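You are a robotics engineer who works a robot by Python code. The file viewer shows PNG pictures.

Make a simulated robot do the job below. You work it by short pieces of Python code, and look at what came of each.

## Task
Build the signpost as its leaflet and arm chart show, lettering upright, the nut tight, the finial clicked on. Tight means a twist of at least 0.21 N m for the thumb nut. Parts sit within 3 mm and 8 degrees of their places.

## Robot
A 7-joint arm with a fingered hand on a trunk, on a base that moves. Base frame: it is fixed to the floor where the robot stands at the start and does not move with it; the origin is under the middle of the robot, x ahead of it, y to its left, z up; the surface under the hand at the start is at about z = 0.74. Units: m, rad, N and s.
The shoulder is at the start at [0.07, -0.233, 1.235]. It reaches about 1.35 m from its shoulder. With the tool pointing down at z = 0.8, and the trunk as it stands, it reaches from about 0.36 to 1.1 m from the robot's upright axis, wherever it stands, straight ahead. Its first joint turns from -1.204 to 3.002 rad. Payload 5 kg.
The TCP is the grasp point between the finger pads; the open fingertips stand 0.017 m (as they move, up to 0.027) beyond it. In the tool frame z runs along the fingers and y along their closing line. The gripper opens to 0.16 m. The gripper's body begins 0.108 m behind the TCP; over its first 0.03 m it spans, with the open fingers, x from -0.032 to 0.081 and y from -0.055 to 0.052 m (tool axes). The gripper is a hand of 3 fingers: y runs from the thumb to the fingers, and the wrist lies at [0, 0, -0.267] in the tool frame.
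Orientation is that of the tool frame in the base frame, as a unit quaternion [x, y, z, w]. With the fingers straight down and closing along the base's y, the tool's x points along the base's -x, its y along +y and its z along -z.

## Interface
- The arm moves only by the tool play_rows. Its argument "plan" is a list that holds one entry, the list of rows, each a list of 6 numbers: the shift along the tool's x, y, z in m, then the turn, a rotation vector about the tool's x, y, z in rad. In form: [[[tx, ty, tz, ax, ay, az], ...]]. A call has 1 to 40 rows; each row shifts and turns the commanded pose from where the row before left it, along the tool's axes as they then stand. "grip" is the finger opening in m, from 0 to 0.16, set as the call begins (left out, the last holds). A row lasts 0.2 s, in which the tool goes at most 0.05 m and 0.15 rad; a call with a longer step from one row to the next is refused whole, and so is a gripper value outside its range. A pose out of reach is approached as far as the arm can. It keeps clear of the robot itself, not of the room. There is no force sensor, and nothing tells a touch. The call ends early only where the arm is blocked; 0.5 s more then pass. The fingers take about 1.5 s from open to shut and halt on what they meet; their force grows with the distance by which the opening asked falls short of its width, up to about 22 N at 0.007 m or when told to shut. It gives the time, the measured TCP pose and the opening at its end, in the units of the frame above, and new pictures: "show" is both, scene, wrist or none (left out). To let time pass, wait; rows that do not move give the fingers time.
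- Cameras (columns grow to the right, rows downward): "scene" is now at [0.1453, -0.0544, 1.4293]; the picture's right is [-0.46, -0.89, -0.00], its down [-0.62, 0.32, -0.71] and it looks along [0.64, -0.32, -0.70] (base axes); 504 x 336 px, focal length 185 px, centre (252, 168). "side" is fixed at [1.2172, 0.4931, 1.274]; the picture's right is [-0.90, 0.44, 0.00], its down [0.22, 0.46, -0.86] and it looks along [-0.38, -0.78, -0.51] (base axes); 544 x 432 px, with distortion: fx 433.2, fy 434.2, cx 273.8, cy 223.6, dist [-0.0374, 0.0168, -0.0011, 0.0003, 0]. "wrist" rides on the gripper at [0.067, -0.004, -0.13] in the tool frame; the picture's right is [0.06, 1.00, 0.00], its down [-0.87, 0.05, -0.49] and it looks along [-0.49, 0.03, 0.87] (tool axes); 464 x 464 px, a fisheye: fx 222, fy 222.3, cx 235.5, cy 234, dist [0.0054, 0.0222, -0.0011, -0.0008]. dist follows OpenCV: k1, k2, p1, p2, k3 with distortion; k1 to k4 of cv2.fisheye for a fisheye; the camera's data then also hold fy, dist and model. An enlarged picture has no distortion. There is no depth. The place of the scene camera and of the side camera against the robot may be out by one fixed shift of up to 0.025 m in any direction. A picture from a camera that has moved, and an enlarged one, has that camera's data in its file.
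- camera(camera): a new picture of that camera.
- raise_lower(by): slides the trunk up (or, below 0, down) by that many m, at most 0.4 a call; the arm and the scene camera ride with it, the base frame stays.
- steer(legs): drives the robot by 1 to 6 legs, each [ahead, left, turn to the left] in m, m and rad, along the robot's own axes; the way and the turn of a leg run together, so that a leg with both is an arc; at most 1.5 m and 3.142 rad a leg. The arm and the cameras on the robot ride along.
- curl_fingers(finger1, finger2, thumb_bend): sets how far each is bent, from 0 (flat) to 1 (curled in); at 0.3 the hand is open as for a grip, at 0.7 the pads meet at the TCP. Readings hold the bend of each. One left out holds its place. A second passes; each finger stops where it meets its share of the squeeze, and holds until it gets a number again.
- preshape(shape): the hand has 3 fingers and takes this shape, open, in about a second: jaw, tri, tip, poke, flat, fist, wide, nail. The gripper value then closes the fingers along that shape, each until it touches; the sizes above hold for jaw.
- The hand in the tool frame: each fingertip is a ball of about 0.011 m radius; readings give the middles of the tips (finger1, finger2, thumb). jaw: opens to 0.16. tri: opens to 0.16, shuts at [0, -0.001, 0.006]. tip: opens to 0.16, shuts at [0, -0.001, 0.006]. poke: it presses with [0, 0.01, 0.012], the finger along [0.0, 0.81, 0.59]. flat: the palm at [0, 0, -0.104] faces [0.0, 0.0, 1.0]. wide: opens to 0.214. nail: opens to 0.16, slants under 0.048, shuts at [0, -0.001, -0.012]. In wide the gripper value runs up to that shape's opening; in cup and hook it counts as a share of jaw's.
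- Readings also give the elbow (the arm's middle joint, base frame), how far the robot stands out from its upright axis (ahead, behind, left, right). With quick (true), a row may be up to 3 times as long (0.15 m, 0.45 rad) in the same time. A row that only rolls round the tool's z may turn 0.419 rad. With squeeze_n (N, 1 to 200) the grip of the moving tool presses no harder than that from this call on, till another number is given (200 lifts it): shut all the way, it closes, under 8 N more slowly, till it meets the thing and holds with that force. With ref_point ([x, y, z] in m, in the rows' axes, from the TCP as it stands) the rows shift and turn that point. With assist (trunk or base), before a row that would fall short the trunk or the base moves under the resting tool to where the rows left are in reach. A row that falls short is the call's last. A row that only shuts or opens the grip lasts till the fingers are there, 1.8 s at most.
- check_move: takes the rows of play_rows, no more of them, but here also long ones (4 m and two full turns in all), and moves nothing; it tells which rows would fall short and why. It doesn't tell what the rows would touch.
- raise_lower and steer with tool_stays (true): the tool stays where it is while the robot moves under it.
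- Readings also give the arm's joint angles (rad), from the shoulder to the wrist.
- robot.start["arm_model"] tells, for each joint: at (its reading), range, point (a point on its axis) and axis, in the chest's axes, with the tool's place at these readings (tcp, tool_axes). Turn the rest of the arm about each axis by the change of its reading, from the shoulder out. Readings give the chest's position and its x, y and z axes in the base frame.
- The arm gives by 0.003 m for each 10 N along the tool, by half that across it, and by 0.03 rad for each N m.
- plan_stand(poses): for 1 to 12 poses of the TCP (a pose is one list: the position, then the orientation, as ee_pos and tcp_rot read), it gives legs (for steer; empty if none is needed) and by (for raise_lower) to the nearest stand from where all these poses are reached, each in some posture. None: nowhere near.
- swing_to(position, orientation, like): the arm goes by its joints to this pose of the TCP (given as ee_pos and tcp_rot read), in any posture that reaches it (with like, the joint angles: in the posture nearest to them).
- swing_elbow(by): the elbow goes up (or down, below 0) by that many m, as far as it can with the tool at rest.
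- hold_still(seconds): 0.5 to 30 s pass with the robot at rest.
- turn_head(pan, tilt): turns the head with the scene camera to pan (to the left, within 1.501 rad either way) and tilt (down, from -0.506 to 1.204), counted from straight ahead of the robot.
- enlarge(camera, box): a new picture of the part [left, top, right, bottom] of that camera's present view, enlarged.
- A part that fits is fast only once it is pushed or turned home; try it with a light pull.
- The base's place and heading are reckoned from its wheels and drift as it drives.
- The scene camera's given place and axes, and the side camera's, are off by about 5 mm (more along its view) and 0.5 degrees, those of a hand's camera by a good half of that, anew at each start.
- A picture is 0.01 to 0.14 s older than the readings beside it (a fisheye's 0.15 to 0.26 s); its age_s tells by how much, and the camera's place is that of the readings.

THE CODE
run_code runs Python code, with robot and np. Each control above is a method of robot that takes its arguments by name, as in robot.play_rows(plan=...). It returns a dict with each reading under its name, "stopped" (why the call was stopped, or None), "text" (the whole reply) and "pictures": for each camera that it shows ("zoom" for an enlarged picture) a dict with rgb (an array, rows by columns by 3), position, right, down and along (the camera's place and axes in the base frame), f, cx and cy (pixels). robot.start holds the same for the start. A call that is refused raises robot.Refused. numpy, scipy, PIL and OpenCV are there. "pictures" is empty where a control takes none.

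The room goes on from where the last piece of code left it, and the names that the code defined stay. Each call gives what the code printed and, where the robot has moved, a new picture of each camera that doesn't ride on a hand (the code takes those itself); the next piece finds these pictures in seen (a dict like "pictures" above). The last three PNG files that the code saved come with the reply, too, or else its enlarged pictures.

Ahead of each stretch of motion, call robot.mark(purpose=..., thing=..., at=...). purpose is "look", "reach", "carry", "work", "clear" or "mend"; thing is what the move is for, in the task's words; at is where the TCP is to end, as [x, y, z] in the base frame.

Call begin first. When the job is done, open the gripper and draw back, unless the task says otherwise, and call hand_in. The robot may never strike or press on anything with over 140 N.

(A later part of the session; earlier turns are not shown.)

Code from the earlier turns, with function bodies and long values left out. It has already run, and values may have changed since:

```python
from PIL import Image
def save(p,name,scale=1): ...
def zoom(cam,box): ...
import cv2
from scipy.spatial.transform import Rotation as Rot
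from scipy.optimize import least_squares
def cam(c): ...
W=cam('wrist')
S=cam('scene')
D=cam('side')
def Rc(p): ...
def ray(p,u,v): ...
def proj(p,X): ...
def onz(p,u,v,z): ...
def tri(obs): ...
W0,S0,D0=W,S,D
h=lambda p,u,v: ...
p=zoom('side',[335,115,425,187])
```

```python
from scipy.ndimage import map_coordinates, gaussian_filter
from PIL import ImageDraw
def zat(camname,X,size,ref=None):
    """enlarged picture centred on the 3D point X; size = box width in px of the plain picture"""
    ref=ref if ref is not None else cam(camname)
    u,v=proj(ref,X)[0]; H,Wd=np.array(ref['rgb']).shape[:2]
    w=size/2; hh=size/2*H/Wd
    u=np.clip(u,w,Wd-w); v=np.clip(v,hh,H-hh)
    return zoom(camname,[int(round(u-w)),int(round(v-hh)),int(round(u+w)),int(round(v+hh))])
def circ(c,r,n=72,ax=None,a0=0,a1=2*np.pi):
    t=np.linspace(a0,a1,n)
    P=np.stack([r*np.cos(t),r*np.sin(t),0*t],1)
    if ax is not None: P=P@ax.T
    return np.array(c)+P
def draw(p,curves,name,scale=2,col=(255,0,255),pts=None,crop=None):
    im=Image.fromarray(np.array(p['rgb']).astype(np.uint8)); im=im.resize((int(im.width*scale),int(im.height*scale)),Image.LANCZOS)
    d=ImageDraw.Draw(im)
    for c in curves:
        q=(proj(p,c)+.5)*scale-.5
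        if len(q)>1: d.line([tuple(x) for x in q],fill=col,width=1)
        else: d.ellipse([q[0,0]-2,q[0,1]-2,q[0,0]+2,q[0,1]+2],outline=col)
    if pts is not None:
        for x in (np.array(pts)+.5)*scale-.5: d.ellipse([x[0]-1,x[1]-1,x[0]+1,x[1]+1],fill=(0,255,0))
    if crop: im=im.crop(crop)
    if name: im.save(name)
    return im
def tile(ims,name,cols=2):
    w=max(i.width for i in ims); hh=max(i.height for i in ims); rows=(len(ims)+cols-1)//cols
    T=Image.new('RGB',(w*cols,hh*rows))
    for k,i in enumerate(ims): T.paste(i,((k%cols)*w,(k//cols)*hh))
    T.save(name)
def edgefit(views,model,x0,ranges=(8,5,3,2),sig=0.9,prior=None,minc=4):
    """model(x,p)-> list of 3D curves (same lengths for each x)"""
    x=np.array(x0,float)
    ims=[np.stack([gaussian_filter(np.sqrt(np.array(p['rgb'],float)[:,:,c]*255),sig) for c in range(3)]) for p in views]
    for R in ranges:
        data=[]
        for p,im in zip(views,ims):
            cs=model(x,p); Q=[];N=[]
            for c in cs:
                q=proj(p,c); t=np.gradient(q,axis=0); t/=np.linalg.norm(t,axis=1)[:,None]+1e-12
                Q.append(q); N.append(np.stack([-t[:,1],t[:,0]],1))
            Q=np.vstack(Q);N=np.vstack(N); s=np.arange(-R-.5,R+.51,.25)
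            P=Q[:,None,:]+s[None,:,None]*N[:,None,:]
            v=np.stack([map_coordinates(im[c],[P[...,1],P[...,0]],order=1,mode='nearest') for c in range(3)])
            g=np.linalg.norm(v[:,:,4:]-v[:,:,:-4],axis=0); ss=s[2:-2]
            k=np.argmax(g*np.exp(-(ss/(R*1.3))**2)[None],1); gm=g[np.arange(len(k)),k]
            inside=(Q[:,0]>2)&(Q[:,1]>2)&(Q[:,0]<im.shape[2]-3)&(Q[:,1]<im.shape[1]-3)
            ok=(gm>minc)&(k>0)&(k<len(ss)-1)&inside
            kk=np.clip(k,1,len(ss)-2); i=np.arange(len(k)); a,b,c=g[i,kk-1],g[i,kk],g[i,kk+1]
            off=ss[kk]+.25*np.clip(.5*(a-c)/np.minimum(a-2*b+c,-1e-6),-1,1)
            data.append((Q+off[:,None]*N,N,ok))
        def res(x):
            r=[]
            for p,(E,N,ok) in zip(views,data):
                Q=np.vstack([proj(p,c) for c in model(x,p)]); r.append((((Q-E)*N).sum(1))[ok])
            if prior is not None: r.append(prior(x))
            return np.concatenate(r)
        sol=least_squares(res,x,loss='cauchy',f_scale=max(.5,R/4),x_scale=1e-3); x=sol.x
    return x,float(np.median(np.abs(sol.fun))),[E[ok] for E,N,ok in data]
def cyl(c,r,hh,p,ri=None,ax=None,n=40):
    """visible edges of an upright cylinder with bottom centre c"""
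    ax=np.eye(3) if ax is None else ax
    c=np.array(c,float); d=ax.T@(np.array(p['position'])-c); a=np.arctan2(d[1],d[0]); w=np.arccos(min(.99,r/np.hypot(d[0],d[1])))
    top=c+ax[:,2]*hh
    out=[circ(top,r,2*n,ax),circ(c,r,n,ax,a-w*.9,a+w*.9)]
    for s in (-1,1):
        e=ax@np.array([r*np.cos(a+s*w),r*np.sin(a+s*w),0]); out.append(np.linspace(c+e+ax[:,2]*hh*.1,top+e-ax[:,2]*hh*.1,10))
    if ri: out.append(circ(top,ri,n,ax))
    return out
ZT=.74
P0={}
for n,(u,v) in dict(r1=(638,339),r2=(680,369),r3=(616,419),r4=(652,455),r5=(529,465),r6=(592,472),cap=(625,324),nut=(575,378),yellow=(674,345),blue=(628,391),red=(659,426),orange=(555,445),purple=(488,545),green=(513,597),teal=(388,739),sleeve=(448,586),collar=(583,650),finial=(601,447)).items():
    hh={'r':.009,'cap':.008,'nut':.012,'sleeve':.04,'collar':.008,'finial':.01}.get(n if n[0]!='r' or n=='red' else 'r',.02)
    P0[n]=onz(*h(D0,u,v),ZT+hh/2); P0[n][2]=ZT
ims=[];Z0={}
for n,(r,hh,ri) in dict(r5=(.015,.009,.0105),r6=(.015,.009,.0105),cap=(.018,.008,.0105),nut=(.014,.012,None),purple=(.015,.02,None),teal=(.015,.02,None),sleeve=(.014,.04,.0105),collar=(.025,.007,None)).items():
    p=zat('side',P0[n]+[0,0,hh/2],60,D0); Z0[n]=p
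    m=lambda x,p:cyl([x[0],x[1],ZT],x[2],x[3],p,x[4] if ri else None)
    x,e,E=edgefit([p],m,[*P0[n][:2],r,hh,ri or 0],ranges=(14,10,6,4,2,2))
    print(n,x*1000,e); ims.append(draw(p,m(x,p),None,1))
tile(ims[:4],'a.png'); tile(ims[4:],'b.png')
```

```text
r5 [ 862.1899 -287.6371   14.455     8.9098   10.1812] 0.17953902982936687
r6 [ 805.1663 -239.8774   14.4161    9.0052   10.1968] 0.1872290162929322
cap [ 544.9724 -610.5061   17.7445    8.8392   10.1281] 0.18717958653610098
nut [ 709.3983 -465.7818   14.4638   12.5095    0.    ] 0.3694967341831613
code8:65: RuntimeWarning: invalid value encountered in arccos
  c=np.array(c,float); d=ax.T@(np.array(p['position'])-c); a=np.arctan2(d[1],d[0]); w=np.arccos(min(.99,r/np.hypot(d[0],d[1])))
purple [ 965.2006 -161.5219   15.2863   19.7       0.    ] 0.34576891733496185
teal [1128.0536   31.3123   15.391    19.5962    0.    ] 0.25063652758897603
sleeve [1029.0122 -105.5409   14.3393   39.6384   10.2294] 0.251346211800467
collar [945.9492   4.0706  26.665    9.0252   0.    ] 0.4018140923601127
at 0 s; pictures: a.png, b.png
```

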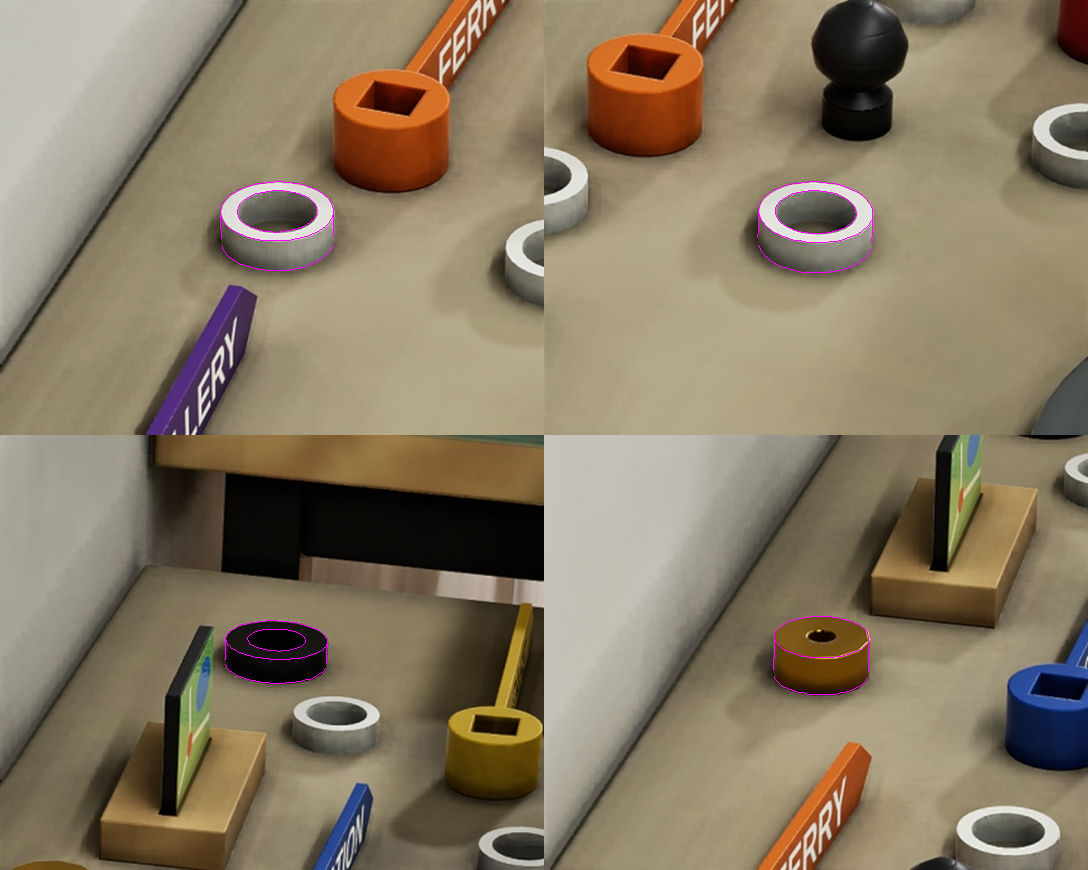

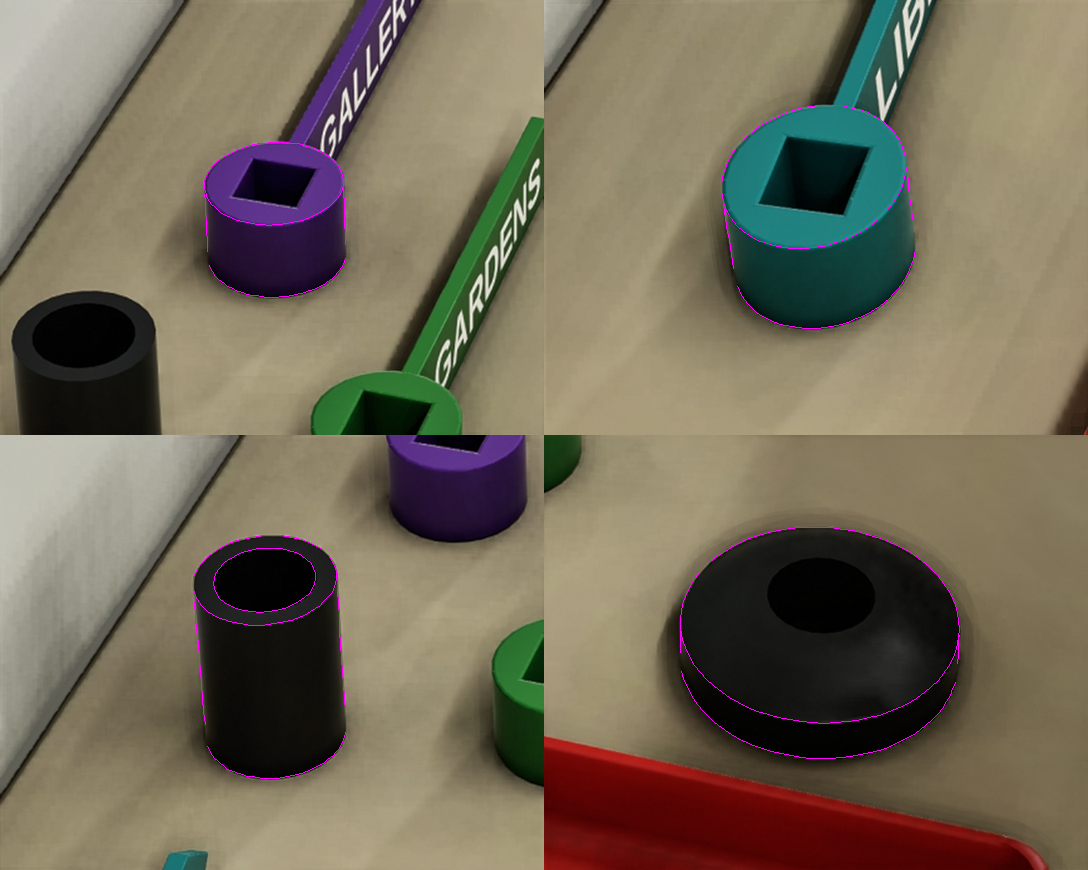

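```python
SZ=dict(ring=(.0144,.009,.0102),cap=(.01775,.009,.0102),nut=(.0144,.0125,None),hub=(.01535,.0197,None),sleeve=(.0144,.0396,.0102),collar=(.02665,.009,None),finial=(.009,.010,None))
ARMS=['purple','orange','teal','yellow','blue','green','red']
kind=lambda n:'hub' if n in ARMS else ('ring' if n[0]=='r' else n)
def rz(a): return Rot.from_euler('z',a).as_matrix()
def sq(c,s,yaw,n=10):
    R=rz(yaw); C=[np.array(c)+R@np.array([i*s/2,j*s/2,0]) for i,j in [(1,1),(-1,1),(-1,-1),(1,-1)]]
    return [np.linspace(C[k]*.9+C[(k+1)%4]*.1,C[k]*.1+C[(k+1)%4]*.9,n) for k in range(4)]
ims=[];PS={};YAW={}
for n in P0:
    r,hh,ri=SZ[kind(n)]
    p=zat('side',P0[n]+[0,0,hh/2],90,D0); Z0[n]=p
    if n=='finial':
        m=lambda x,p:cyl([x[0],x[1],ZT],x[2],hh,p)[1:]
        x,e,E=edgefit([p],m,[*P0[n][:2],r],ranges=(10,6,4,2,2))
    else:
        m=lambda x,p:cyl([x[0],x[1],ZT],r,hh,p,ri)
        x,e,E=edgefit([p],m,[*P0[n][:2]],ranges=(10,6,4,2,2))
    PS[n]=np.array([x[0],x[1],ZT]); cur=m(x,p)
    if n in ARMS:
        m2=lambda y,p:sq([x[0],x[1],ZT+hh],y[0],y[1])
        y,e2,E=edgefit([p],m2,[.015,np.radians(-132.4)],ranges=(4,2,2)); print('   sq',y[0]*1000,np.degrees(y[1]),e2); YAW[n]=y[1]; cur+=m2(y,p)
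    print(n,x*1000,round(e,2)); ims.append(draw(p,cur,None,1,crop=(172,118,372,318)))
tile(ims,'a.png',6)
Zp1=zoom('side',[335,115,425,187]); Zp2=zoom('side',[310,225,400,297]); Zs1=zoom('scene',[150,128,234,184]); Zs2=zoom('scene',[155,160,239,216])
save(Zs1,'b.png',2); save(Zs2,'c.png',2)
```

```text
r1 [ 559.4621 -546.14  ] 0.22
r2 [ 560.5045 -429.9749] 0.23
r3 [ 716.6328 -338.995 ] 0.22
r4 [ 722.0742 -243.8157] 0.19
r5 [ 862.3352 -287.6019] 0.2
r6 [ 805.1214 -240.0186] 0.18
cap [ 544.9771 -610.3357] 0.24
nut [ 709.5061 -465.805 ] 0.3
   sq 14.373365965376316 -129.41527281169093 0.205346182428308
yellow [ 531.1565 -493.2341] 0.38
   sq 14.462784468793124 -133.517716564975 0.20217131503034833
blue [ 668.9671 -392.2927] 0.23
   sq 14.56447276481838 -133.61925397539275 0.20182115957939536
red [ 681.7602 -295.1797] 0.33
   sq 14.408058945672169 -136.13740648876933 0.3401954624686575
orange [ 818.6509 -310.2151] 0.27
   sq 14.524088669817534 -131.4362298798111 0.1970876784009396
purple [ 965.1719 -161.773 ] 0.3
   sq 14.548134940037988 -132.48113927782023 0.22017564221125369
green [975.5391 -77.4575] 0.31
   sq 14.59761767962661 -125.15269668792082 0.20690229945128896
teal [1128.132    31.1994] 0.3
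sleeve [1028.9727 -105.7214] 0.23
collar [945.9291   3.8837] 0.24
finial [ 766.9296 -287.5228    9.2179] 0.17
at 0 s; pictures: a.png, b.png, c.png
```

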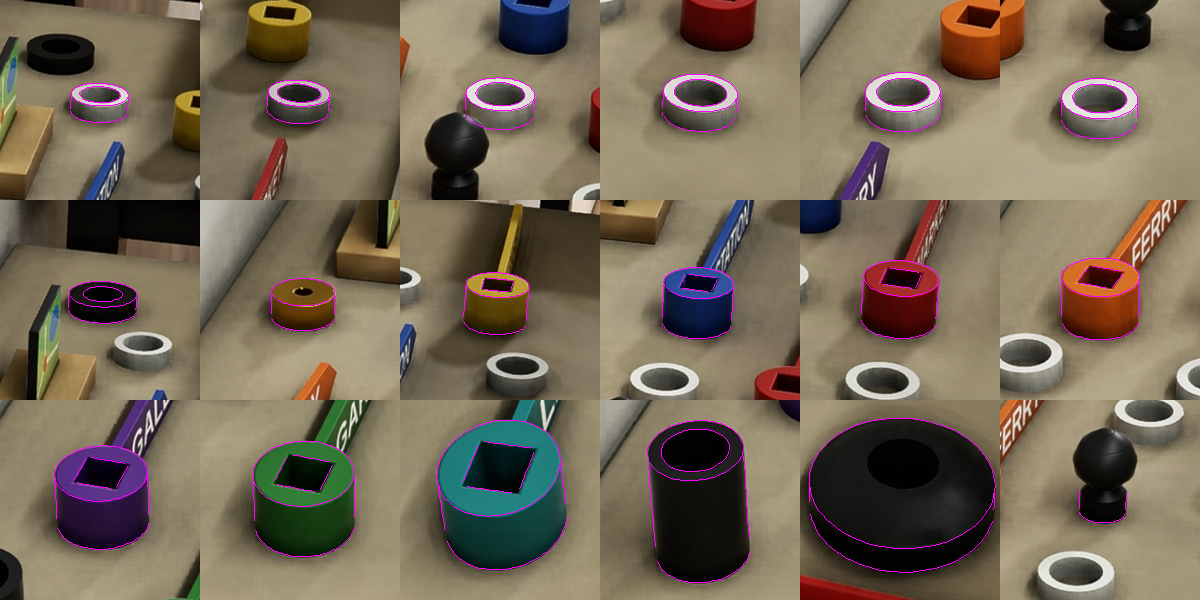

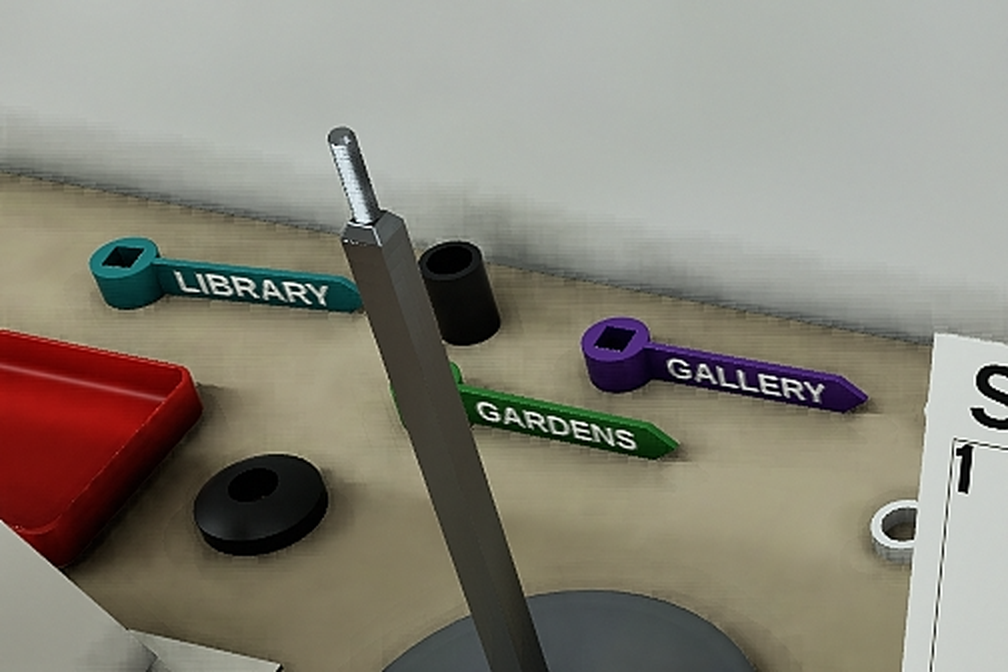

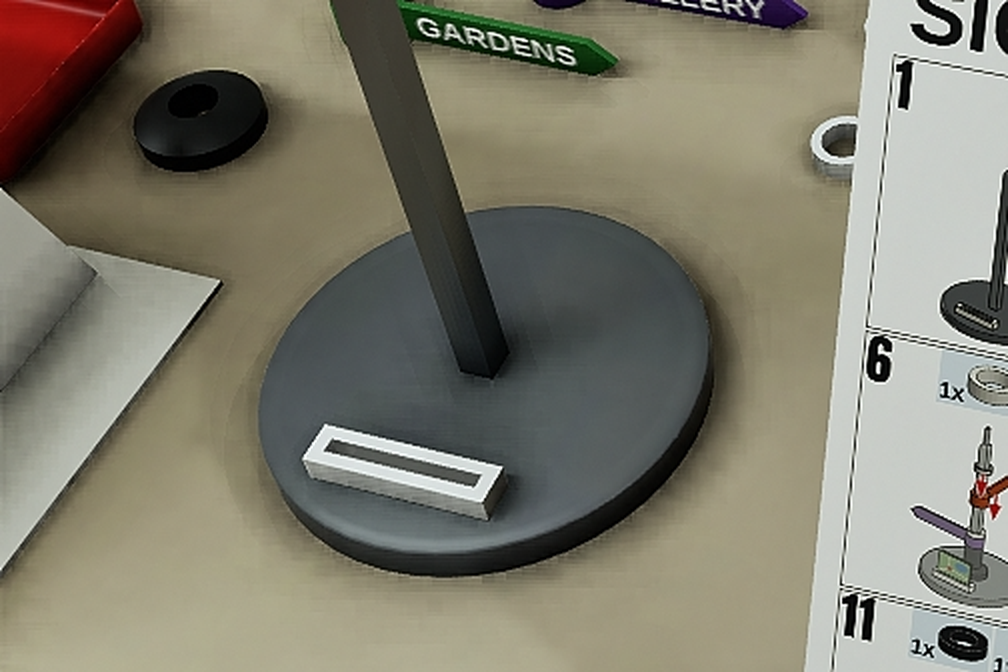

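```python
# post top features (pixels of the doubled side zoom)
def hit_plane(p,u,v,P,n):
    o,d=ray(p,u,v); return o+d*((np.array(P)-o)@n)/(d@n)
top,e=tri([h(Zp1,528,158),h(Zs1,341,134)]); print('top',top,e)
print('cornerFL',tri([h(Zp1,543,415),h(Zs1,342,241)]))
m=lambda x,p:cyl([x[0],x[1],x[4]],x[2],x[3],p,n=80)
x,e,E=edgefit([Zs2],lambda x,p:m([*x,ZT],p),[.7494,-.0651,.085,.018],ranges=(20,14,8,4,2)); print('base scene',x,e); i1=draw(Zs2,m([*x,ZT],Zs2),None,2); xb=x
Zp2=zoom('side',[305,225,405,305])
x,e,E=edgefit([Zp2],lambda x,p:m([*x,ZT],p),[.7494,-.0651,.085,.018],ranges=(20,14,8,4,2)); print('base side',x,e); draw(Zp2,m([*x,ZT],Zp2),'b.png',2); i1.save('a.png')
zs=ZT+xb[3]+.012
C=[onz(*h(Zs2,u,v),zs) for u,v in [(325,425),(504,467),(485,503),(303,459)]]; Ci=[onz(*h(Zs2,u,v),zs) for u,v in [(332,439),(482,475),(474,488),(323,451)]]
for C_ in (C,Ci):
    print([round(np.linalg.norm(C_[k]-C_[(k+1)%4])*1000,1) for k in range(4)],np.mean(C_,0),np.degrees(np.arctan2(*(C_[0]+C_[3]-C_[1]-C_[2])[[1,0]])))
Zm=zoom('side',[260,145,350,217]); save(Zm,'c.png',2)
```

```text
top [ 0.748  -0.0677  1.0433] [0.4, 0.4]
cornerFL (array([ 0.7468, -0.0582,  1.008 ]), [0.9, 0.9])
base scene [ 0.7503 -0.0675  0.0884  0.0078] 0.5970116703749415
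base side [ 0.7469 -0.0709  0.0846  0.0148] 0.42332807639372705
[np.float64(73.8), np.float64(16.3), np.float64(74.3), np.float64(16.1)] [ 0.712  -0.0265  0.7598] 47.56784234380264
[np.float64(61.8), np.float64(6.0), np.float64(62.0), np.float64(5.8)] [ 0.7123 -0.026   0.7598] 47.32351720192735
at 0 s; pictures: b.png, a.png, c.png
```

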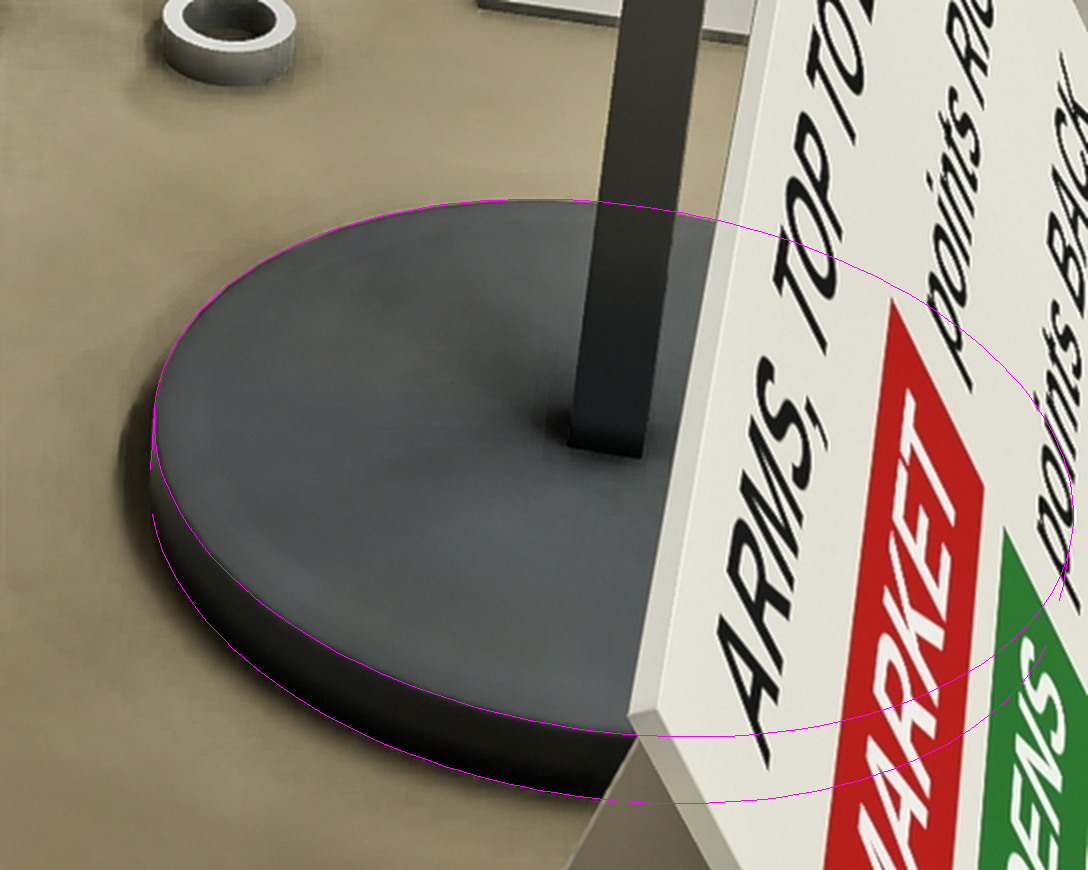

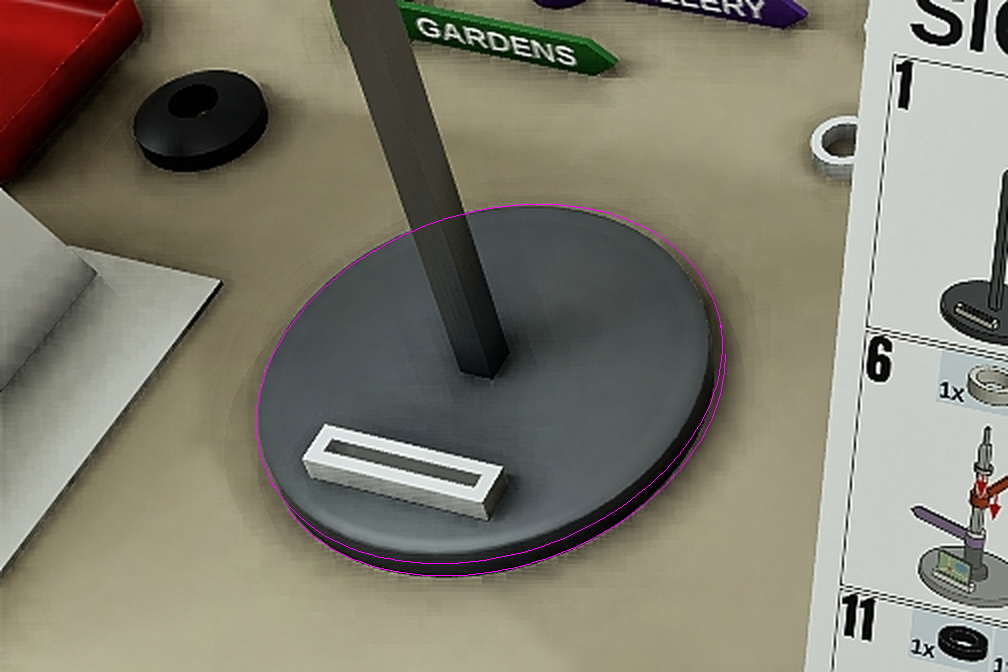

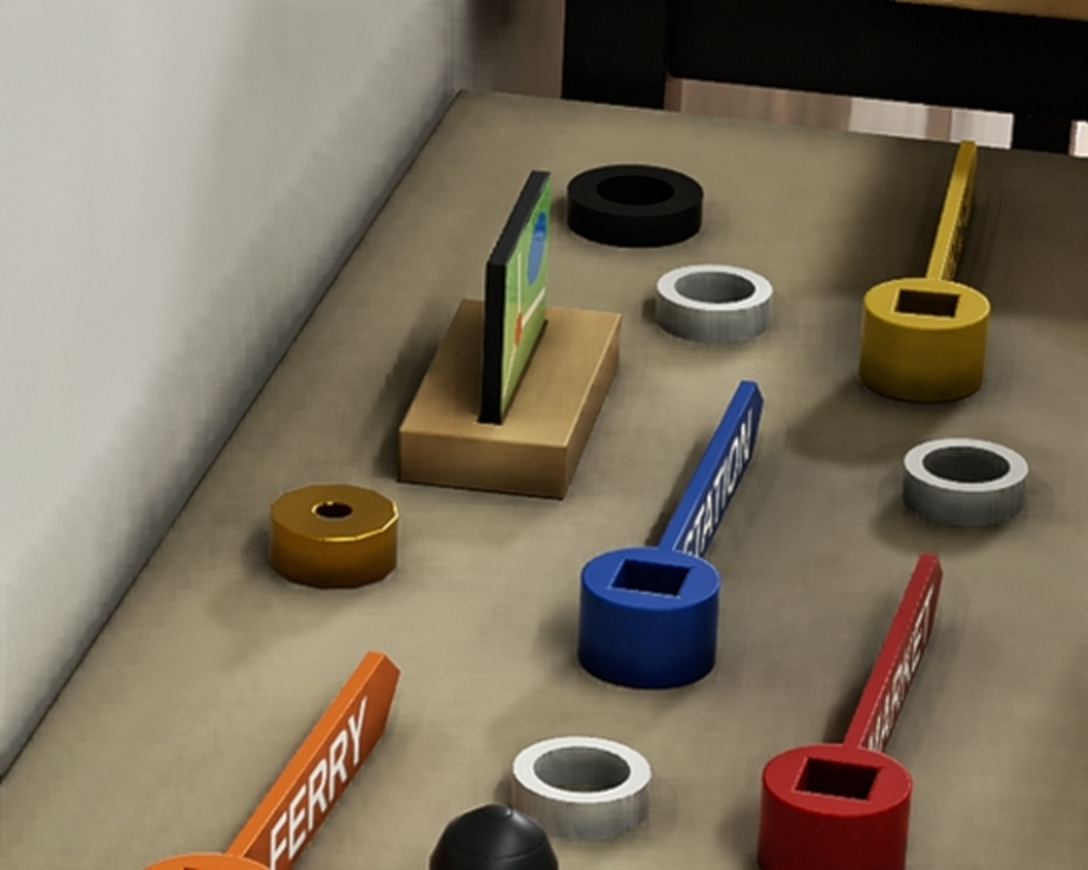

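```python
AM=robot.start['arm_model']; Q0=np.array(AM['at']); QR=np.array(AM['range']); JP=np.array(AM['point']); JA=np.array(AM['axis']); JA/=np.linalg.norm(JA,axis=1)[:,None]
TC0=np.array(AM['tcp']); TR0=np.array(AM['tool_axes']).T; U,_,V=np.linalg.svd(TR0); TR0=U@V
def rod(a,t):
    K=np.array([[0,-a[2],a[1]],[a[2],0,-a[0]],[-a[1],a[0],0]]); return np.eye(3)+np.sin(t)*K+(1-np.cos(t))*K@K
def fk(q,ch):
    R=ch[1].copy(); t=np.array(ch[0],float); pts=[];axs=[]
    for i in range(7):
        pts.append(R@JP[i]+t); axs.append(R@JA[i]); Ri=rod(JA[i],q[i]-Q0[i]); t=t+R@(JP[i]-Ri@JP[i]); R=R@Ri
    return R@TC0+t,R@TR0,np.array(pts),np.array(axs)
def ik(p,R,ch,q,it=60,qref=None,kn=0.):
    q=np.array(q,float)
    for _ in range(it):
        pp,RR,pts,axs=fk(q,ch); e=np.r_[p-pp,.3*Rot.from_matrix(R@RR.T).as_rotvec()]
        J=np.vstack([np.cross(axs,pp-pts).T,.3*axs.T]); Ji=J.T@np.linalg.inv(J@J.T+1e-4*np.eye(6))
        dq=Ji@e
        if qref is not None: dq+=kn*(np.eye(7)-Ji@J)@(qref-q)
        dq*=min(1,.3/max(1e-9,np.abs(dq).max())); q=np.clip(q+dq,QR[:,0],QR[:,1])
        if np.linalg.norm(e)<1e-5 and np.abs(dq).max()<1e-3: break
    return q,np.linalg.norm(e)
HD=np.radians(-42.5); POST=np.array([.748,-.069,0])
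def T2B(a,l,z): return POST+rz(HD)@np.array([a,l,z])
def B2T(P): return (np.array(P)-POST)@rz(HD)
def Rtool(psi,th=0,roll=0):
    """psi: table-frame heading (deg) of tool +x (camera side); th: wrist leans to the camera side; roll: wrist leans to tool +y"""
    R0=rz(HD+np.radians(psi))@np.diag([1.,-1,-1])
    return R0@Rot.from_euler('y',-np.radians(th)).as_matrix()@Rot.from_euler('x',np.radians(roll)).as_matrix()
print(-Rtool(0,30)[:,2]@rz(HD), -Rtool(0,0,10)[:,2]@rz(HD),Rtool(0)[:,1]@rz(HD))
for n in PS: print(n,B2T(PS[n])[:2])
print('wall',B2T(onz(*h(Zm,458,92),ZT)),B2T(onz(*h(Zm,2,775),ZT)))
print('block',[B2T(onz(*h(Zm,*c),z)) for c,z in [((401,481),ZT),((564,497),ZT),((464,300),ZT+.014),((621,315),ZT+.014),((401,430),ZT+.014),((490,421),ZT+.014),((540,322),ZT+.014)]])
print('leaflet plate',[B2T(onz(*h(D0,*c),ZT)) for c in [(699,450),(728,322),(862,470)]],'chart plate',[B2T(onz(*h(D0,*c),ZT)) for c in [(680,624),(633,862)]],'tray',[B2T(onz(*h(D0,*c),ZT+.022)) for c in [(503,668),(633,690)]])
print('tops',[B2T(x) for x in ([.6296,-.2063,1.0034],[.3524,-.5234,.9988],[.8223,.0452,1.0057],[.9977,.2391,1.0073])])
print('robot',B2T([0,0,0]))
ch0=(np.array(robot.start['chest position']),np.array(robot.start['chest axes']).T); print(fk(Q0,ch0)[0],robot.start['ee_pos'])
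```

```text
[0.5   0.    0.866] [ 0.     -0.1736  0.9848] [ 0. -1.  0.]
r1 [ 0.1833 -0.4792]
r2 [ 0.1056 -0.3928]
r3 [ 0.1593 -0.2203]
r4 [ 0.099  -0.1464]
r5 [ 0.232  -0.0839]
r6 [ 0.1577 -0.0875]
cap [ 0.216  -0.5363]
nut [ 0.2397 -0.3186]
yellow [ 0.1267 -0.4593]
blue [ 0.1601 -0.2918]
red [ 0.104  -0.2115]
orange [ 0.2151 -0.1301]
purple [0.2228 0.0783]
green [0.1735 0.1475]
teal [0.2126 0.3307]
sleeve [0.232  0.1627]
collar [0.0967 0.1875]
finial [ 0.1616 -0.1483]
wall [ 0.2828 -0.6139  0.74  ] [ 0.2804 -0.1984  0.74  ]
block [array([ 0.2351, -0.3643,  0.74  ]), array([ 0.196 , -0.3668,  0.74  ]), array([ 0.2391, -0.4416,  0.754 ]), array([ 0.1997, -0.4437,  0.754 ]), array([ 0.235 , -0.3627,  0.754 ]), array([ 0.2161, -0.3737,  0.754 ]), array([ 0.2179, -0.4338,  0.754 ])]
leaflet plate [array([ 0.049 , -0.1853,  0.74  ]), array([ 0.0614, -0.6042,  0.74  ]), array([-0.1408, -0.1938,  0.74  ])] chart plate [array([0.0214, 0.1286, 0.74  ]), array([0.0136, 0.3724, 0.74  ])] tray [array([0.1491, 0.247 , 0.762 ]), array([0.0425, 0.2404, 0.762 ])]
tops [array([ 0.0055, -0.1812,  1.0034]), array([ 0.0153, -0.6023,  0.9988]), array([-0.0224,  0.1344,  1.0057]), array([-0.0241,  0.3959,  1.0073])]
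robot [-0.5981 -0.4545  0.    ]
[ 0.5813 -0.5135  1.0724] [0.5853, -0.5179, 1.0692]
at 0 s; pictures: none, as the robot has not moved
```

```python
def segd(P,A,B):
    d=B-A; t=np.clip(((P-A)@d)/(d@d),0,1); return np.linalg.norm(P-A-t[:,None]*d,axis=1)
def boxd(P,lo,hi):
    return np.linalg.norm(np.maximum(np.maximum(np.array(lo)-P,P-np.array(hi)),0),axis=1)
WALL=.281
def obst(P):
    """distances from table-frame points to the fixed things"""
    d={'wall':WALL-P[:,0]}
    def board(l0,l1,atop,abot,aback):
        dl=np.maximum(np.maximum(l0-P[:,1],P[:,1]-l1),0); Q=P[:,[0,2]]
        A,B,C=np.array([atop,1.006]),np.array([abot,.74]),np.array([aback,.74])
        d2=np.minimum(segd(Q,A,B),segd(Q,A,C)); 
        zz=(1.006-Q[:,1])/.266; ins=(zz>0)&(Q[:,0]>atop+(abot-atop)*zz)&(Q[:,0]<atop+(aback-atop)*zz); d2=np.where(ins,0,d2)
        return np.hypot(dl,d2)
    d['leaf']=board(-.606,-.180,.013,-.142,.055); d['chart']=board(.128,.398,-.02,-.175,.02)
    d['post']=segd(P,np.array([0,0,.75]),np.array([0,0,1.043]))-.009
    d['table']=P[:,2]-.74
    return d
def handspheres():
    S=[]
    for y in (-.022,0,.022):
        for z in (-.135,-.16): S.append((0,y,z,.034))
    for y in (-.045,.045):
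        for x in (-.022,.022): S.append((x,y,-.114,.012))
    for x in (-.025,): 
        for y in (-.02,0,.02): S.append((x,y,-.112,.010))
    S+= [(.075,-.004,-.14,.02),(0,0,-.20,.04),(0,0,-.225,.045),(0,0,-.267,.052)]
    return np.array(S)
HS=handspheres()
def clear(p,R,q=None,ch=None):
    P=p+HS[:,:3]@R.T; r=HS[:,3]
    if q is not None:
        _,_,pts,_=fk(q,ch)
        A=np.vstack([np.linspace(pts[5],pts[4],4),np.linspace(pts[4],pts[3],12)]); P=np.vstack([P,A]); r=np.r_[r,np.full(4,.052),np.linspace(.052,.075,12)]
    d=obst(B2T(P)); m={k:float((v-r).min()) for k,v in d.items()}
    k=min(m,key=m.get); return m[k],k
def chest(a,l,lift,turn=0):
    R=rz(HD+np.radians(turn)); return (T2B(a,l,1.234+lift)+R@np.array([.003,-.007,0]),R)
def best(p,R,ch):
    q=Q0.copy(); 
    # free the roll joint first
    bestq=None
    for q7 in (-2,0,2):
        q0=Q0.copy(); q0[6]=q7; q,e=ik(p,R,ch,q0,it=40)
        if e<1e-3 and (bestq is None or np.abs(q-Q0)[:6].sum()<np.abs(bestq-Q0)[:6].sum()): bestq=q
    return bestq
tests=[('teal',.2126,.3307,.752,-110,28),('collar',.0967,.1875,.752,-100,28),('sleeve',.232,.1627,.77,180,28),('cap',.216,-.536,.752,180,0),('r2',.1056,-.39,.752,90,0),('r2t',.1056,-.39,.752,80,28),('nut',.24,-.32,.752,180,5),('postF',0,0,.77,180,28),('postFtop',0,0,1.06,180,28),('postR',0,0,.9,-90,28),('postL',0,0,.9,90,28),('postB',0,0,.83,0,28),('postV',0,0,1.03,180,0)]
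for st in [(-.53,.1,0),(-.53,.1,.15),(-.53,.1,.3),(-.53,.2,.15),(-.6,.1,.15)]:
    ch=chest(*st); print(st)
    for n,a,l,z,psi,th in tests:
        p=T2B(a,l,z);R=Rtool(psi,th); q=best(p,R,ch)
        print('  ',n,None if q is None else (np.round(q,2),B2T(fk(q,ch)[2][3]).round(2),clear(p,R,q,ch)))
```

```text
(-0.53, 0.1, 0)
   teal None
   collar None
   sleeve None
   cap (array([-1.1 ,  2.23,  0.42,  1.52, -0.82,  0.32,  0.56]), array([-0.13, -0.57,  1.37]), (0.013000000000000005, 'wall'))
   r2 (array([-0.99,  2.22,  0.38,  1.95, -0.8 ,  0.09,  2.42]), array([-0.15, -0.57,  1.4 ]), (0.013182756863442106, 'leaf'))
   r2t (array([-1.13,  2.57,  0.41,  1.95, -1.09, -0.04,  2.91]), array([-0.01, -0.43,  1.41]), (0.019235790958095928, 'leaf'))
   nut (array([-1.08,  2.48,  0.39,  1.77, -0.62,  0.16,  0.99]), array([-0.05, -0.47,  1.42]), (0.012270583313624787, 'wall'))
   postF None
   postFtop None
   postR (array([-0.91,  2.4 ,  0.62,  2.38, -0.43,  0.09, -0.12]), array([-0.1 , -0.49,  1.48]), (0.011507125210546575, 'post'))
   postL None
   postB None
   postV None
(-0.53, 0.1, 0.15)
   teal None
   collar None
   sleeve None
   cap None
   r2 None
   r2t None
   nut None
   postF None
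   postFtop None
   postR None
   postL None
   postB None
   postV None
(-0.53, 0.1, 0.3)
   teal None
   collar None
   sleeve None
   cap None
   r2 None
   r2t None
   nut None
   postF None
   postFtop None
   postR None
   postL None
   postB None
   postV None
(-0.53, 0.2, 0.15)
   teal None
   collar None
   sleeve None
   cap None
   r2 None
   r2t None
   nut None
   postF None
   postFtop None
   postR (array([-1.15,  2.25,  0.5 ,  2.25, -0.38,  0.02, -0.48]), array([-0.11, -0.46,  1.51]), (0.011507125210546575, 'post'))
   postL None
   postB None
   postV (array([-0.9 ,  2.56,  0.68,  2.38, -0.85,  0.07,  1.57]), array([-0.06, -0.32,  1.67]), (0.07900000000000011, 'post'))
(-0.6, 0.1, 0.15)
   teal None
   collar None
   sleeve None
   cap None
   r2 None
   r2t None
   nut None
   postF None
   postFtop None
   postR None
   postL None
   postB None
   postV None
at 0 s; pictures: none, as the robot has not moved
```

```python
r=robot.check_move(plan=[[[-.2,.3,0,0,0,0]]]); print(r['text']); print({k:v for k,v in r.items() if k not in('text','pictures')})
rng=np.random.default_rng(0)
def family(p,R,ch,n=24):
    out=[]
    for _ in range(n):
        q0=QR[:,0]+(QR[:,1]-QR[:,0])*rng.uniform(.1,.9,7)
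        q,e=ik(p,R,ch,q0,it=35)
        if e<1e-3: out.append(q)
    return out
ch=chest(-.53,.1,0,0)
for n,a,l,z,psi,th in [tests[7],tests[12],tests[2]]:
    p=T2B(a,l,z);R=Rtool(psi,th); print(n)
    for q in sorted(family(p,R,ch,40),key=lambda q:fk(q,ch)[2][3][2]): print('  ',np.round(q,2),B2T(fk(q,ch)[2][3]).round(2),np.round(clear(p,R,q,ch)[0],3))
```

```text
every row is in reach
fingertips at the last pose, as now bent (base frame): [[0.769, -0.128, 1.063], [0.799, -0.128, 1.063], [0.784, -0.31, 1.065]]
{'stopped': None, 'every row is in reach': '', 'fingertips at the last pose, as now bent (base frame)': [[0.769, -0.128, 1.063], [0.799, -0.128, 1.063], [0.784, -0.31, 1.065]]}
postF
   [ 0.05  0.38 -0.61  2.47  0.1  -1.9  -0.96] [-0.4  -0.32  0.71] -0.106
   [-0.17 -0.4   0.06  2.47 -0.97 -1.91 -0.92] [-0.51  0.08  0.72] -0.097
   [-0.17 -0.4   0.06  2.47 -0.97 -1.91 -0.92] [-0.51  0.08  0.72] -0.097
   [ 1.63  0.39 -2.1   2.47 -1.47 -0.78  2.15] [ 0.07 -0.31  1.25] 0.012
   [ 1.63  0.39 -2.1   2.47 -1.47 -0.78  2.15] [ 0.07 -0.31  1.25] 0.012
   [ 1.63  0.39 -2.1   2.47 -1.47 -0.78  2.15] [ 0.07 -0.31  1.25] 0.012
   [ 1.63  0.39 -2.1   2.47 -1.47 -0.78  2.15] [ 0.07 -0.31  1.25] 0.012
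   [ 1.63  0.39 -2.1   2.47 -1.47 -0.78  2.15] [ 0.07 -0.31  1.25] 0.012
   [ 1.63  0.39 -2.1   2.47 -1.47 -0.78  2.15] [ 0.07 -0.31  1.25] 0.012
   [ 1.63  0.39 -2.1   2.47 -1.47 -0.78  2.15] [ 0.07 -0.31  1.25] 0.012
   [ 1.63  0.39 -2.1   2.47 -1.47 -0.78  2.15] [ 0.07 -0.31  1.25] 0.012
   [ 1.84  0.23 -2.35  2.47 -1.16 -0.77  2.16] [ 0.08 -0.24  1.36] 0.012
postV
   [ 1.95  0.62 -1.63  2.34 -1.47  0.34  1.72] [-0.02 -0.43  1.41] 0.079
   [ 1.95  0.62 -1.63  2.34 -1.47  0.34  1.72] [-0.02 -0.43  1.41] 0.079
   [ 1.95  0.62 -1.63  2.34 -1.47  0.34  1.72] [-0.02 -0.43  1.41] 0.079
   [ 1.95  0.62 -1.63  2.34 -1.47  0.34  1.72] [-0.02 -0.43  1.41] 0.079
   [ 1.95  0.62 -1.63  2.34 -1.47  0.34  1.72] [-0.02 -0.43  1.41] 0.079
   [ 1.95  0.62 -1.63  2.34 -1.47  0.34  1.72] [-0.02 -0.43  1.41] 0.079
   [ 1.95  0.62 -1.63  2.34 -1.47  0.34  1.72] [-0.02 -0.43  1.41] 0.079
   [ 1.95  0.62 -1.63  2.34 -1.47  0.34  1.72] [-0.02 -0.43  1.41] 0.079
   [ 1.95  0.62 -1.63  2.34 -1.47  0.34  1.72] [-0.02 -0.43  1.41] 0.079
   [ 1.95  0.62 -1.63  2.34 -1.46  0.34  1.72] [-0.02 -0.43  1.42] 0.079
   [ 2.38  0.5  -2.17  2.35 -0.97  0.39  1.75] [-0.1  -0.37  1.59] 0.079
sleeve
   [ 0.33 -0.1  -0.41  1.91 -0.57 -1.85 -0.62] [-0.25 -0.07  0.72] -0.095
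   [ 0.37  0.   -0.55  1.92 -0.22 -1.83 -0.81] [-0.23 -0.12  0.72] -0.09
   [ 0.3  -0.4  -0.06  1.85 -1.32 -1.99 -0.28] [-0.27  0.09  0.75] -0.061
   [ 0.55  0.18 -0.91  1.91  0.62 -1.85 -1.25] [-0.15 -0.21  0.77] -0.057
   [ 0.55  0.18 -0.91  1.91  0.62 -1.85 -1.25] [-0.15 -0.21  0.77] -0.057
   [ 0.57  0.19 -0.95  1.9   0.69 -1.86 -1.29] [-0.14 -0.21  0.78] -0.062
   [ 0.59  0.2  -0.98  1.9   0.76 -1.87 -1.33] [-0.13 -0.22  0.79] -0.065
   [ 0.64  0.22 -1.05  1.89  0.9  -1.89 -1.4 ] [-0.11 -0.23  0.8 ] -0.073
   [ 1.39  0.3  -1.64  1.83 -1.47 -0.68  1.53] [ 0.08 -0.26  1.14] 0.06
   [ 1.39  0.3  -1.64  1.83 -1.47 -0.68  1.53] [ 0.08 -0.26  1.14] 0.06
   [ 1.4   0.3  -1.64  1.83 -1.47 -0.68  1.53] [ 0.08 -0.26  1.14] 0.06
   [ 1.55  0.27 -1.85  1.85 -1.3  -0.58  1.58] [ 0.09 -0.25  1.22] 0.07
   [ 1.68  0.21 -2.02  1.87 -1.15 -0.5   1.63] [ 0.09 -0.22  1.28] 0.07
at 0 s; pictures: scene, side
```

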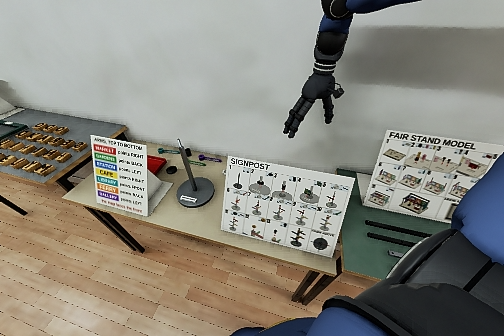

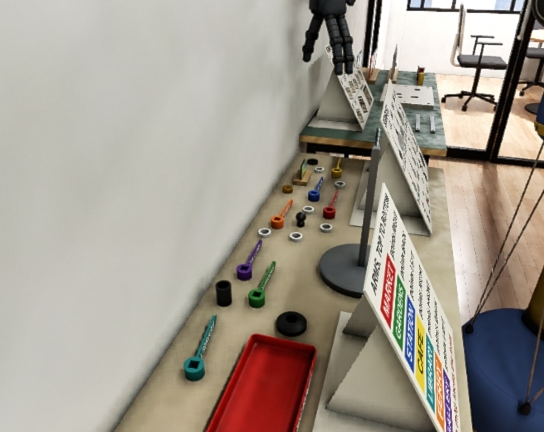

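```python
KK=np.array([[[0,-a[2],a[1]],[a[2],0,-a[0]],[-a[1],a[0],0]] for a in JA]); KK2=KK@KK
def fkv(Q):
    n=len(Q); R=np.tile(np.eye(3),(n,1,1)); t=np.zeros((n,3)); pts=np.zeros((n,7,3)); axs=np.zeros((n,7,3))
    for i in range(7):
        pts[:,i]=R@JP[i]+t; axs[:,i]=R@JA[i]; d=(Q[:,i]-Q0[i])[:,None,None]; Ri=np.eye(3)+np.sin(d)*KK[i]+(1-np.cos(d))*KK2[i]
        t=t+np.einsum('nij,nj->ni',R,JP[i]-Ri@JP[i]); R=R@Ri
    return R@TC0+t,R@TR0,pts,axs
def ikv(P,Rr,Q,it=80):
    Q=Q.copy(); lo,hi=QR[:,0].copy(),QR[:,1].copy(); lo[6]=-9;hi[6]=9
    for k in range(it):
        pp,RR,pts,axs=fkv(Q); e=np.hstack([P-pp,.3*Rot.from_matrix(Rr@RR.transpose(0,2,1)).as_rotvec()])
        J=np.concatenate([np.cross(axs,pp[:,None]-pts),.3*axs],2).transpose(0,2,1)
        Ji=J.transpose(0,2,1)@np.linalg.inv(J@J.transpose(0,2,1)+1e-4*np.eye(6))
        g=.15*(np.exp(-(Q-lo)/.2)-np.exp(-(hi-Q)/.2)) if k<it-10 else 0*Q
        dq=np.einsum('nij,nj->ni',Ji,e-np.einsum('nij,nj->ni',J,g))+g
        dq*=np.minimum(1,.25/np.maximum(np.abs(dq).max(1),1e-9))[:,None]; Q=np.clip(Q+dq,lo,hi)
    m=np.minimum(Q-lo,hi-Q).min(1)
    return Q,np.where(np.linalg.norm(e,axis=1)<2e-3,m,-np.linalg.norm(e,axis=1)*5)
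tests=[('teal',.2126,.3307,.752,180,10),('collar',.0967,.1875,.752,-100,28),('sleeve',.232,.1627,.77,180,28),('cap',.216,-.536,.752,180,0),('capup',.216,-.536,1.05,180,0),('r2',.1056,-.39,.752,90,0),('r2t',.1056,-.39,.752,80,28),('nut',.24,-.32,.752,180,5),('postF',0,0,.77,180,28),('postFtop',0,0,1.06,180,28),('postR',0,0,.9,-90,28),('postL',0,0,.9,90,28),('postV',0,0,1.08,180,0)]
import itertools
sts=list(itertools.product([-.55,-.65,-.75,-.85],[-.45,-.3,-.15,0,.15,.3],[-.2,0,.15,.3],[0,20,42,60]))
Pl=[];Rl=[]
for st in sts:
    ch=chest(*st)
    for n,a,l,z,psi,th in tests: Pl.append(ch[1].T@(T2B(a,l,z)-ch[0])); Rl.append(ch[1].T@Rtool(psi,th))
Pl=np.array(Pl);Rl=np.array(Rl)
for nm,seed in [('A',Q0),('B',np.array([2.2,.6,-1.9,2,-1,.2,1.5]))]:
    Q,m=ikv(Pl,Rl,np.tile(seed,(len(Pl),1))); m=m.reshape(len(sts),-1); Q=Q.reshape(len(sts),-1,7)
    o=np.argsort(-m.min(1))[:12]; print(nm)
    for i in o: print(sts[i],m[i].round(2),'q2 range',Q[i,:,1].min().round(2),Q[i,:,1].max().round(2))
```

```text
A
(-0.75, 0.3, 0, 42) [0.16 0.58 0.53 0.11 0.53 0.66 0.47 0.66 0.21 0.1  0.42 0.32 0.26] q2 range 1.67 2.31
(-0.85, 0, -0.2, 60) [0.26 0.67 0.49 0.54 0.35 0.34 0.35 0.5  0.18 0.16 0.37 0.11 0.09] q2 range 1.85 2.48
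(-0.85, 0.15, -0.2, 42) [0.11 0.65 0.39 0.53 0.42 0.49 0.37 0.55 0.24 0.25 0.5  0.08 0.11] q2 range 1.92 2.48
(-0.75, 0.3, -0.2, 42) [0.35 0.49 0.54 0.55 0.34 0.44 0.4  0.55 0.1  0.16 0.3  0.13 0.06] q2 range 1.84 2.5
(-0.75, -0.15, -0.2, 60) [0.11 0.54 0.32 0.35 0.09 0.29 0.28 0.43 0.07 0.14 0.26 0.05 0.12] q2 range 1.9 2.51
(-0.85, -0.15, -0.2, 60) [0.04 0.62 0.33 0.49 0.21 0.38 0.32 0.51 0.27 0.17 0.49 0.04 0.11] q2 range 1.94 2.53
(-0.85, 0.15, -0.2, 60) [0.42 0.55 0.53 0.54 0.29 0.35 0.39 0.51 0.2  0.1  0.22 0.12 0.03] q2 range 1.86 2.53
(-0.75, 0.15, -0.2, 42) [0.17 0.47 0.41 0.56 0.29 0.4  0.34 0.51 0.02 0.19 0.36 0.09 0.11] q2 range 1.83 2.47
(-0.85, 0, 0, 60) [0.02 0.76 0.3  0.75 0.46 0.56 0.48 0.72 0.29 0.19 0.47 0.29 0.29] q2 range 1.67 2.37
(-0.75, 0.15, 0, 42) [0.01 0.41 0.2  0.59 0.45 0.64 0.46 0.6  0.15 0.03 0.35 0.23 0.32] q2 range 1.73 2.47
(-0.75, 0, -0.2, 42) [-0.04  0.48  0.22  0.5   0.17  0.42  0.29  0.49  0.06  0.19  0.31  0.01  0.12] q2 range 1.99 2.57
(-0.75, 0.15, 0, 60) [ 0.33  0.49  0.58  0.38  0.4   0.41  0.56  0.56  0.11 -0.04  0.2   0.26  0.16] q2 range 1.8 2.43
B
(-0.65, 0.15, 0.3, 0) [0.26 0.64 0.65 0.29 0.3  0.58 0.3  0.61 0.65 0.25 0.64 0.19 0.38] q2 range -0.14 0.86
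(-0.65, 0, 0.3, 20) [0.41 0.66 0.65 0.65 0.23 0.67 0.28 0.66 0.62 0.19 0.53 0.19 0.35] q2 range 0.01 1.35
(-0.65, -0.15, 0.3, 42) [0.51 0.68 0.58 0.67 0.28 0.67 0.31 0.68 0.39 0.16 0.45 0.2  0.29] q2 range 0.22 1.78
(-0.75, 0, 0.3, 42) [0.57 0.68 0.68 0.65 0.23 0.66 0.4  0.67 0.62 0.18 0.58 0.16 0.2 ] q2 range 0.46 1.69
(-0.55, -0.45, 0.15, 60) [0.26 0.68 0.31 0.53 0.28 0.36 0.15 0.48 0.2  0.2  0.32 0.2  0.3 ] q2 range 0.06 2.13
(-0.55, -0.3, 0.15, 42) [0.36 0.66 0.32 0.54 0.35 0.39 0.15 0.46 0.19 0.18 0.24 0.23 0.32] q2 range 0.04 1.98
(-0.65, 0.15, 0.15, 0) [0.33 0.63 0.54 0.43 0.18 0.44 0.2  0.49 0.43 0.14 0.5  0.2  0.36] q2 range -0.07 0.96
(-0.55, -0.15, 0.3, 20) [0.12 0.66 0.49 0.66 0.22 0.63 0.23 0.63 0.24 0.22 0.44 0.22 0.35] q2 range -0.28 1.37
(-0.65, -0.3, 0.3, 60) [0.38 0.69 0.56 0.6  0.5  0.65 0.36 0.67 0.33 0.12 0.45 0.2  0.25] q2 range 0.28 2.02
(-0.55, -0.3, 0.3, 60) [0.5  0.68 0.46 0.57 0.43 0.56 0.36 0.67 0.21 0.12 0.32 0.23 0.23] q2 range 0.39 2.12
(-0.75, 0, 0.3, 60) [0.64 0.68 0.69 0.28 0.54 0.14 0.63 0.18 0.54 0.12 0.5  0.12 0.23] q2 range 0.9 2.32
(-0.75, 0.15, 0.3, 42) [0.62 0.68 0.69 0.34 0.26 0.63 0.54 0.67 0.58 0.16 0.62 0.13 0.1 ] q2 range 0.74 1.67
at 0 s; pictures: none, as the robot has not moved
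```

```python
robot.mark(purpose='reach',thing='collar (step 2)',at=list(map(float,robot.start['ee_pos'])))
r=robot.preshape(shape='tip'); print(r['text']); ST=r
p=zoom('scene',[255,50,385,142]); save(p,'a.png',2)
p=zoom('side',[290,0,390,80]); save(p,'b.png',2)
save(cam('wrist'),'c.png',2)
```

```text
t: 0.9
ee_pos: [0.5854, -0.5181, 1.0691]
tcp_rot: [0.0, 1.0, 0.001, -0.001]
grip_width: 0.1597
shape: tip
bend: [0.3, 0.3, 0.3]
fingertips: [[0.0153, 0.0898, 0.0064], [-0.015, 0.0895, 0.0074], [0.0006, -0.0918, 0.0048]]
joint angles: [-0.284, 2.185, 0.274, 2.086, -1.203, 0.466, 0.778]
elbow: [0.1954, -0.6887, 1.5409]
trunk travel left (down, up): [-0.625, 0.315]
robot x, y, heading: [0.0022, 0.0017, 0.002]
stands out: [0.647, 0.28, 0.28, 0.797]
chest position: [0.003, -0.007, 1.2339]
chest axes: [[1.0, 0.0, -0.0028], [0.0, 1.0, 0.0054], [0.0028, -0.0054, 1.0]]
head pan, tilt: [-0.473, 0.77]
at 1 s; pictures: scene, side, a.png, b.png, c.png
```

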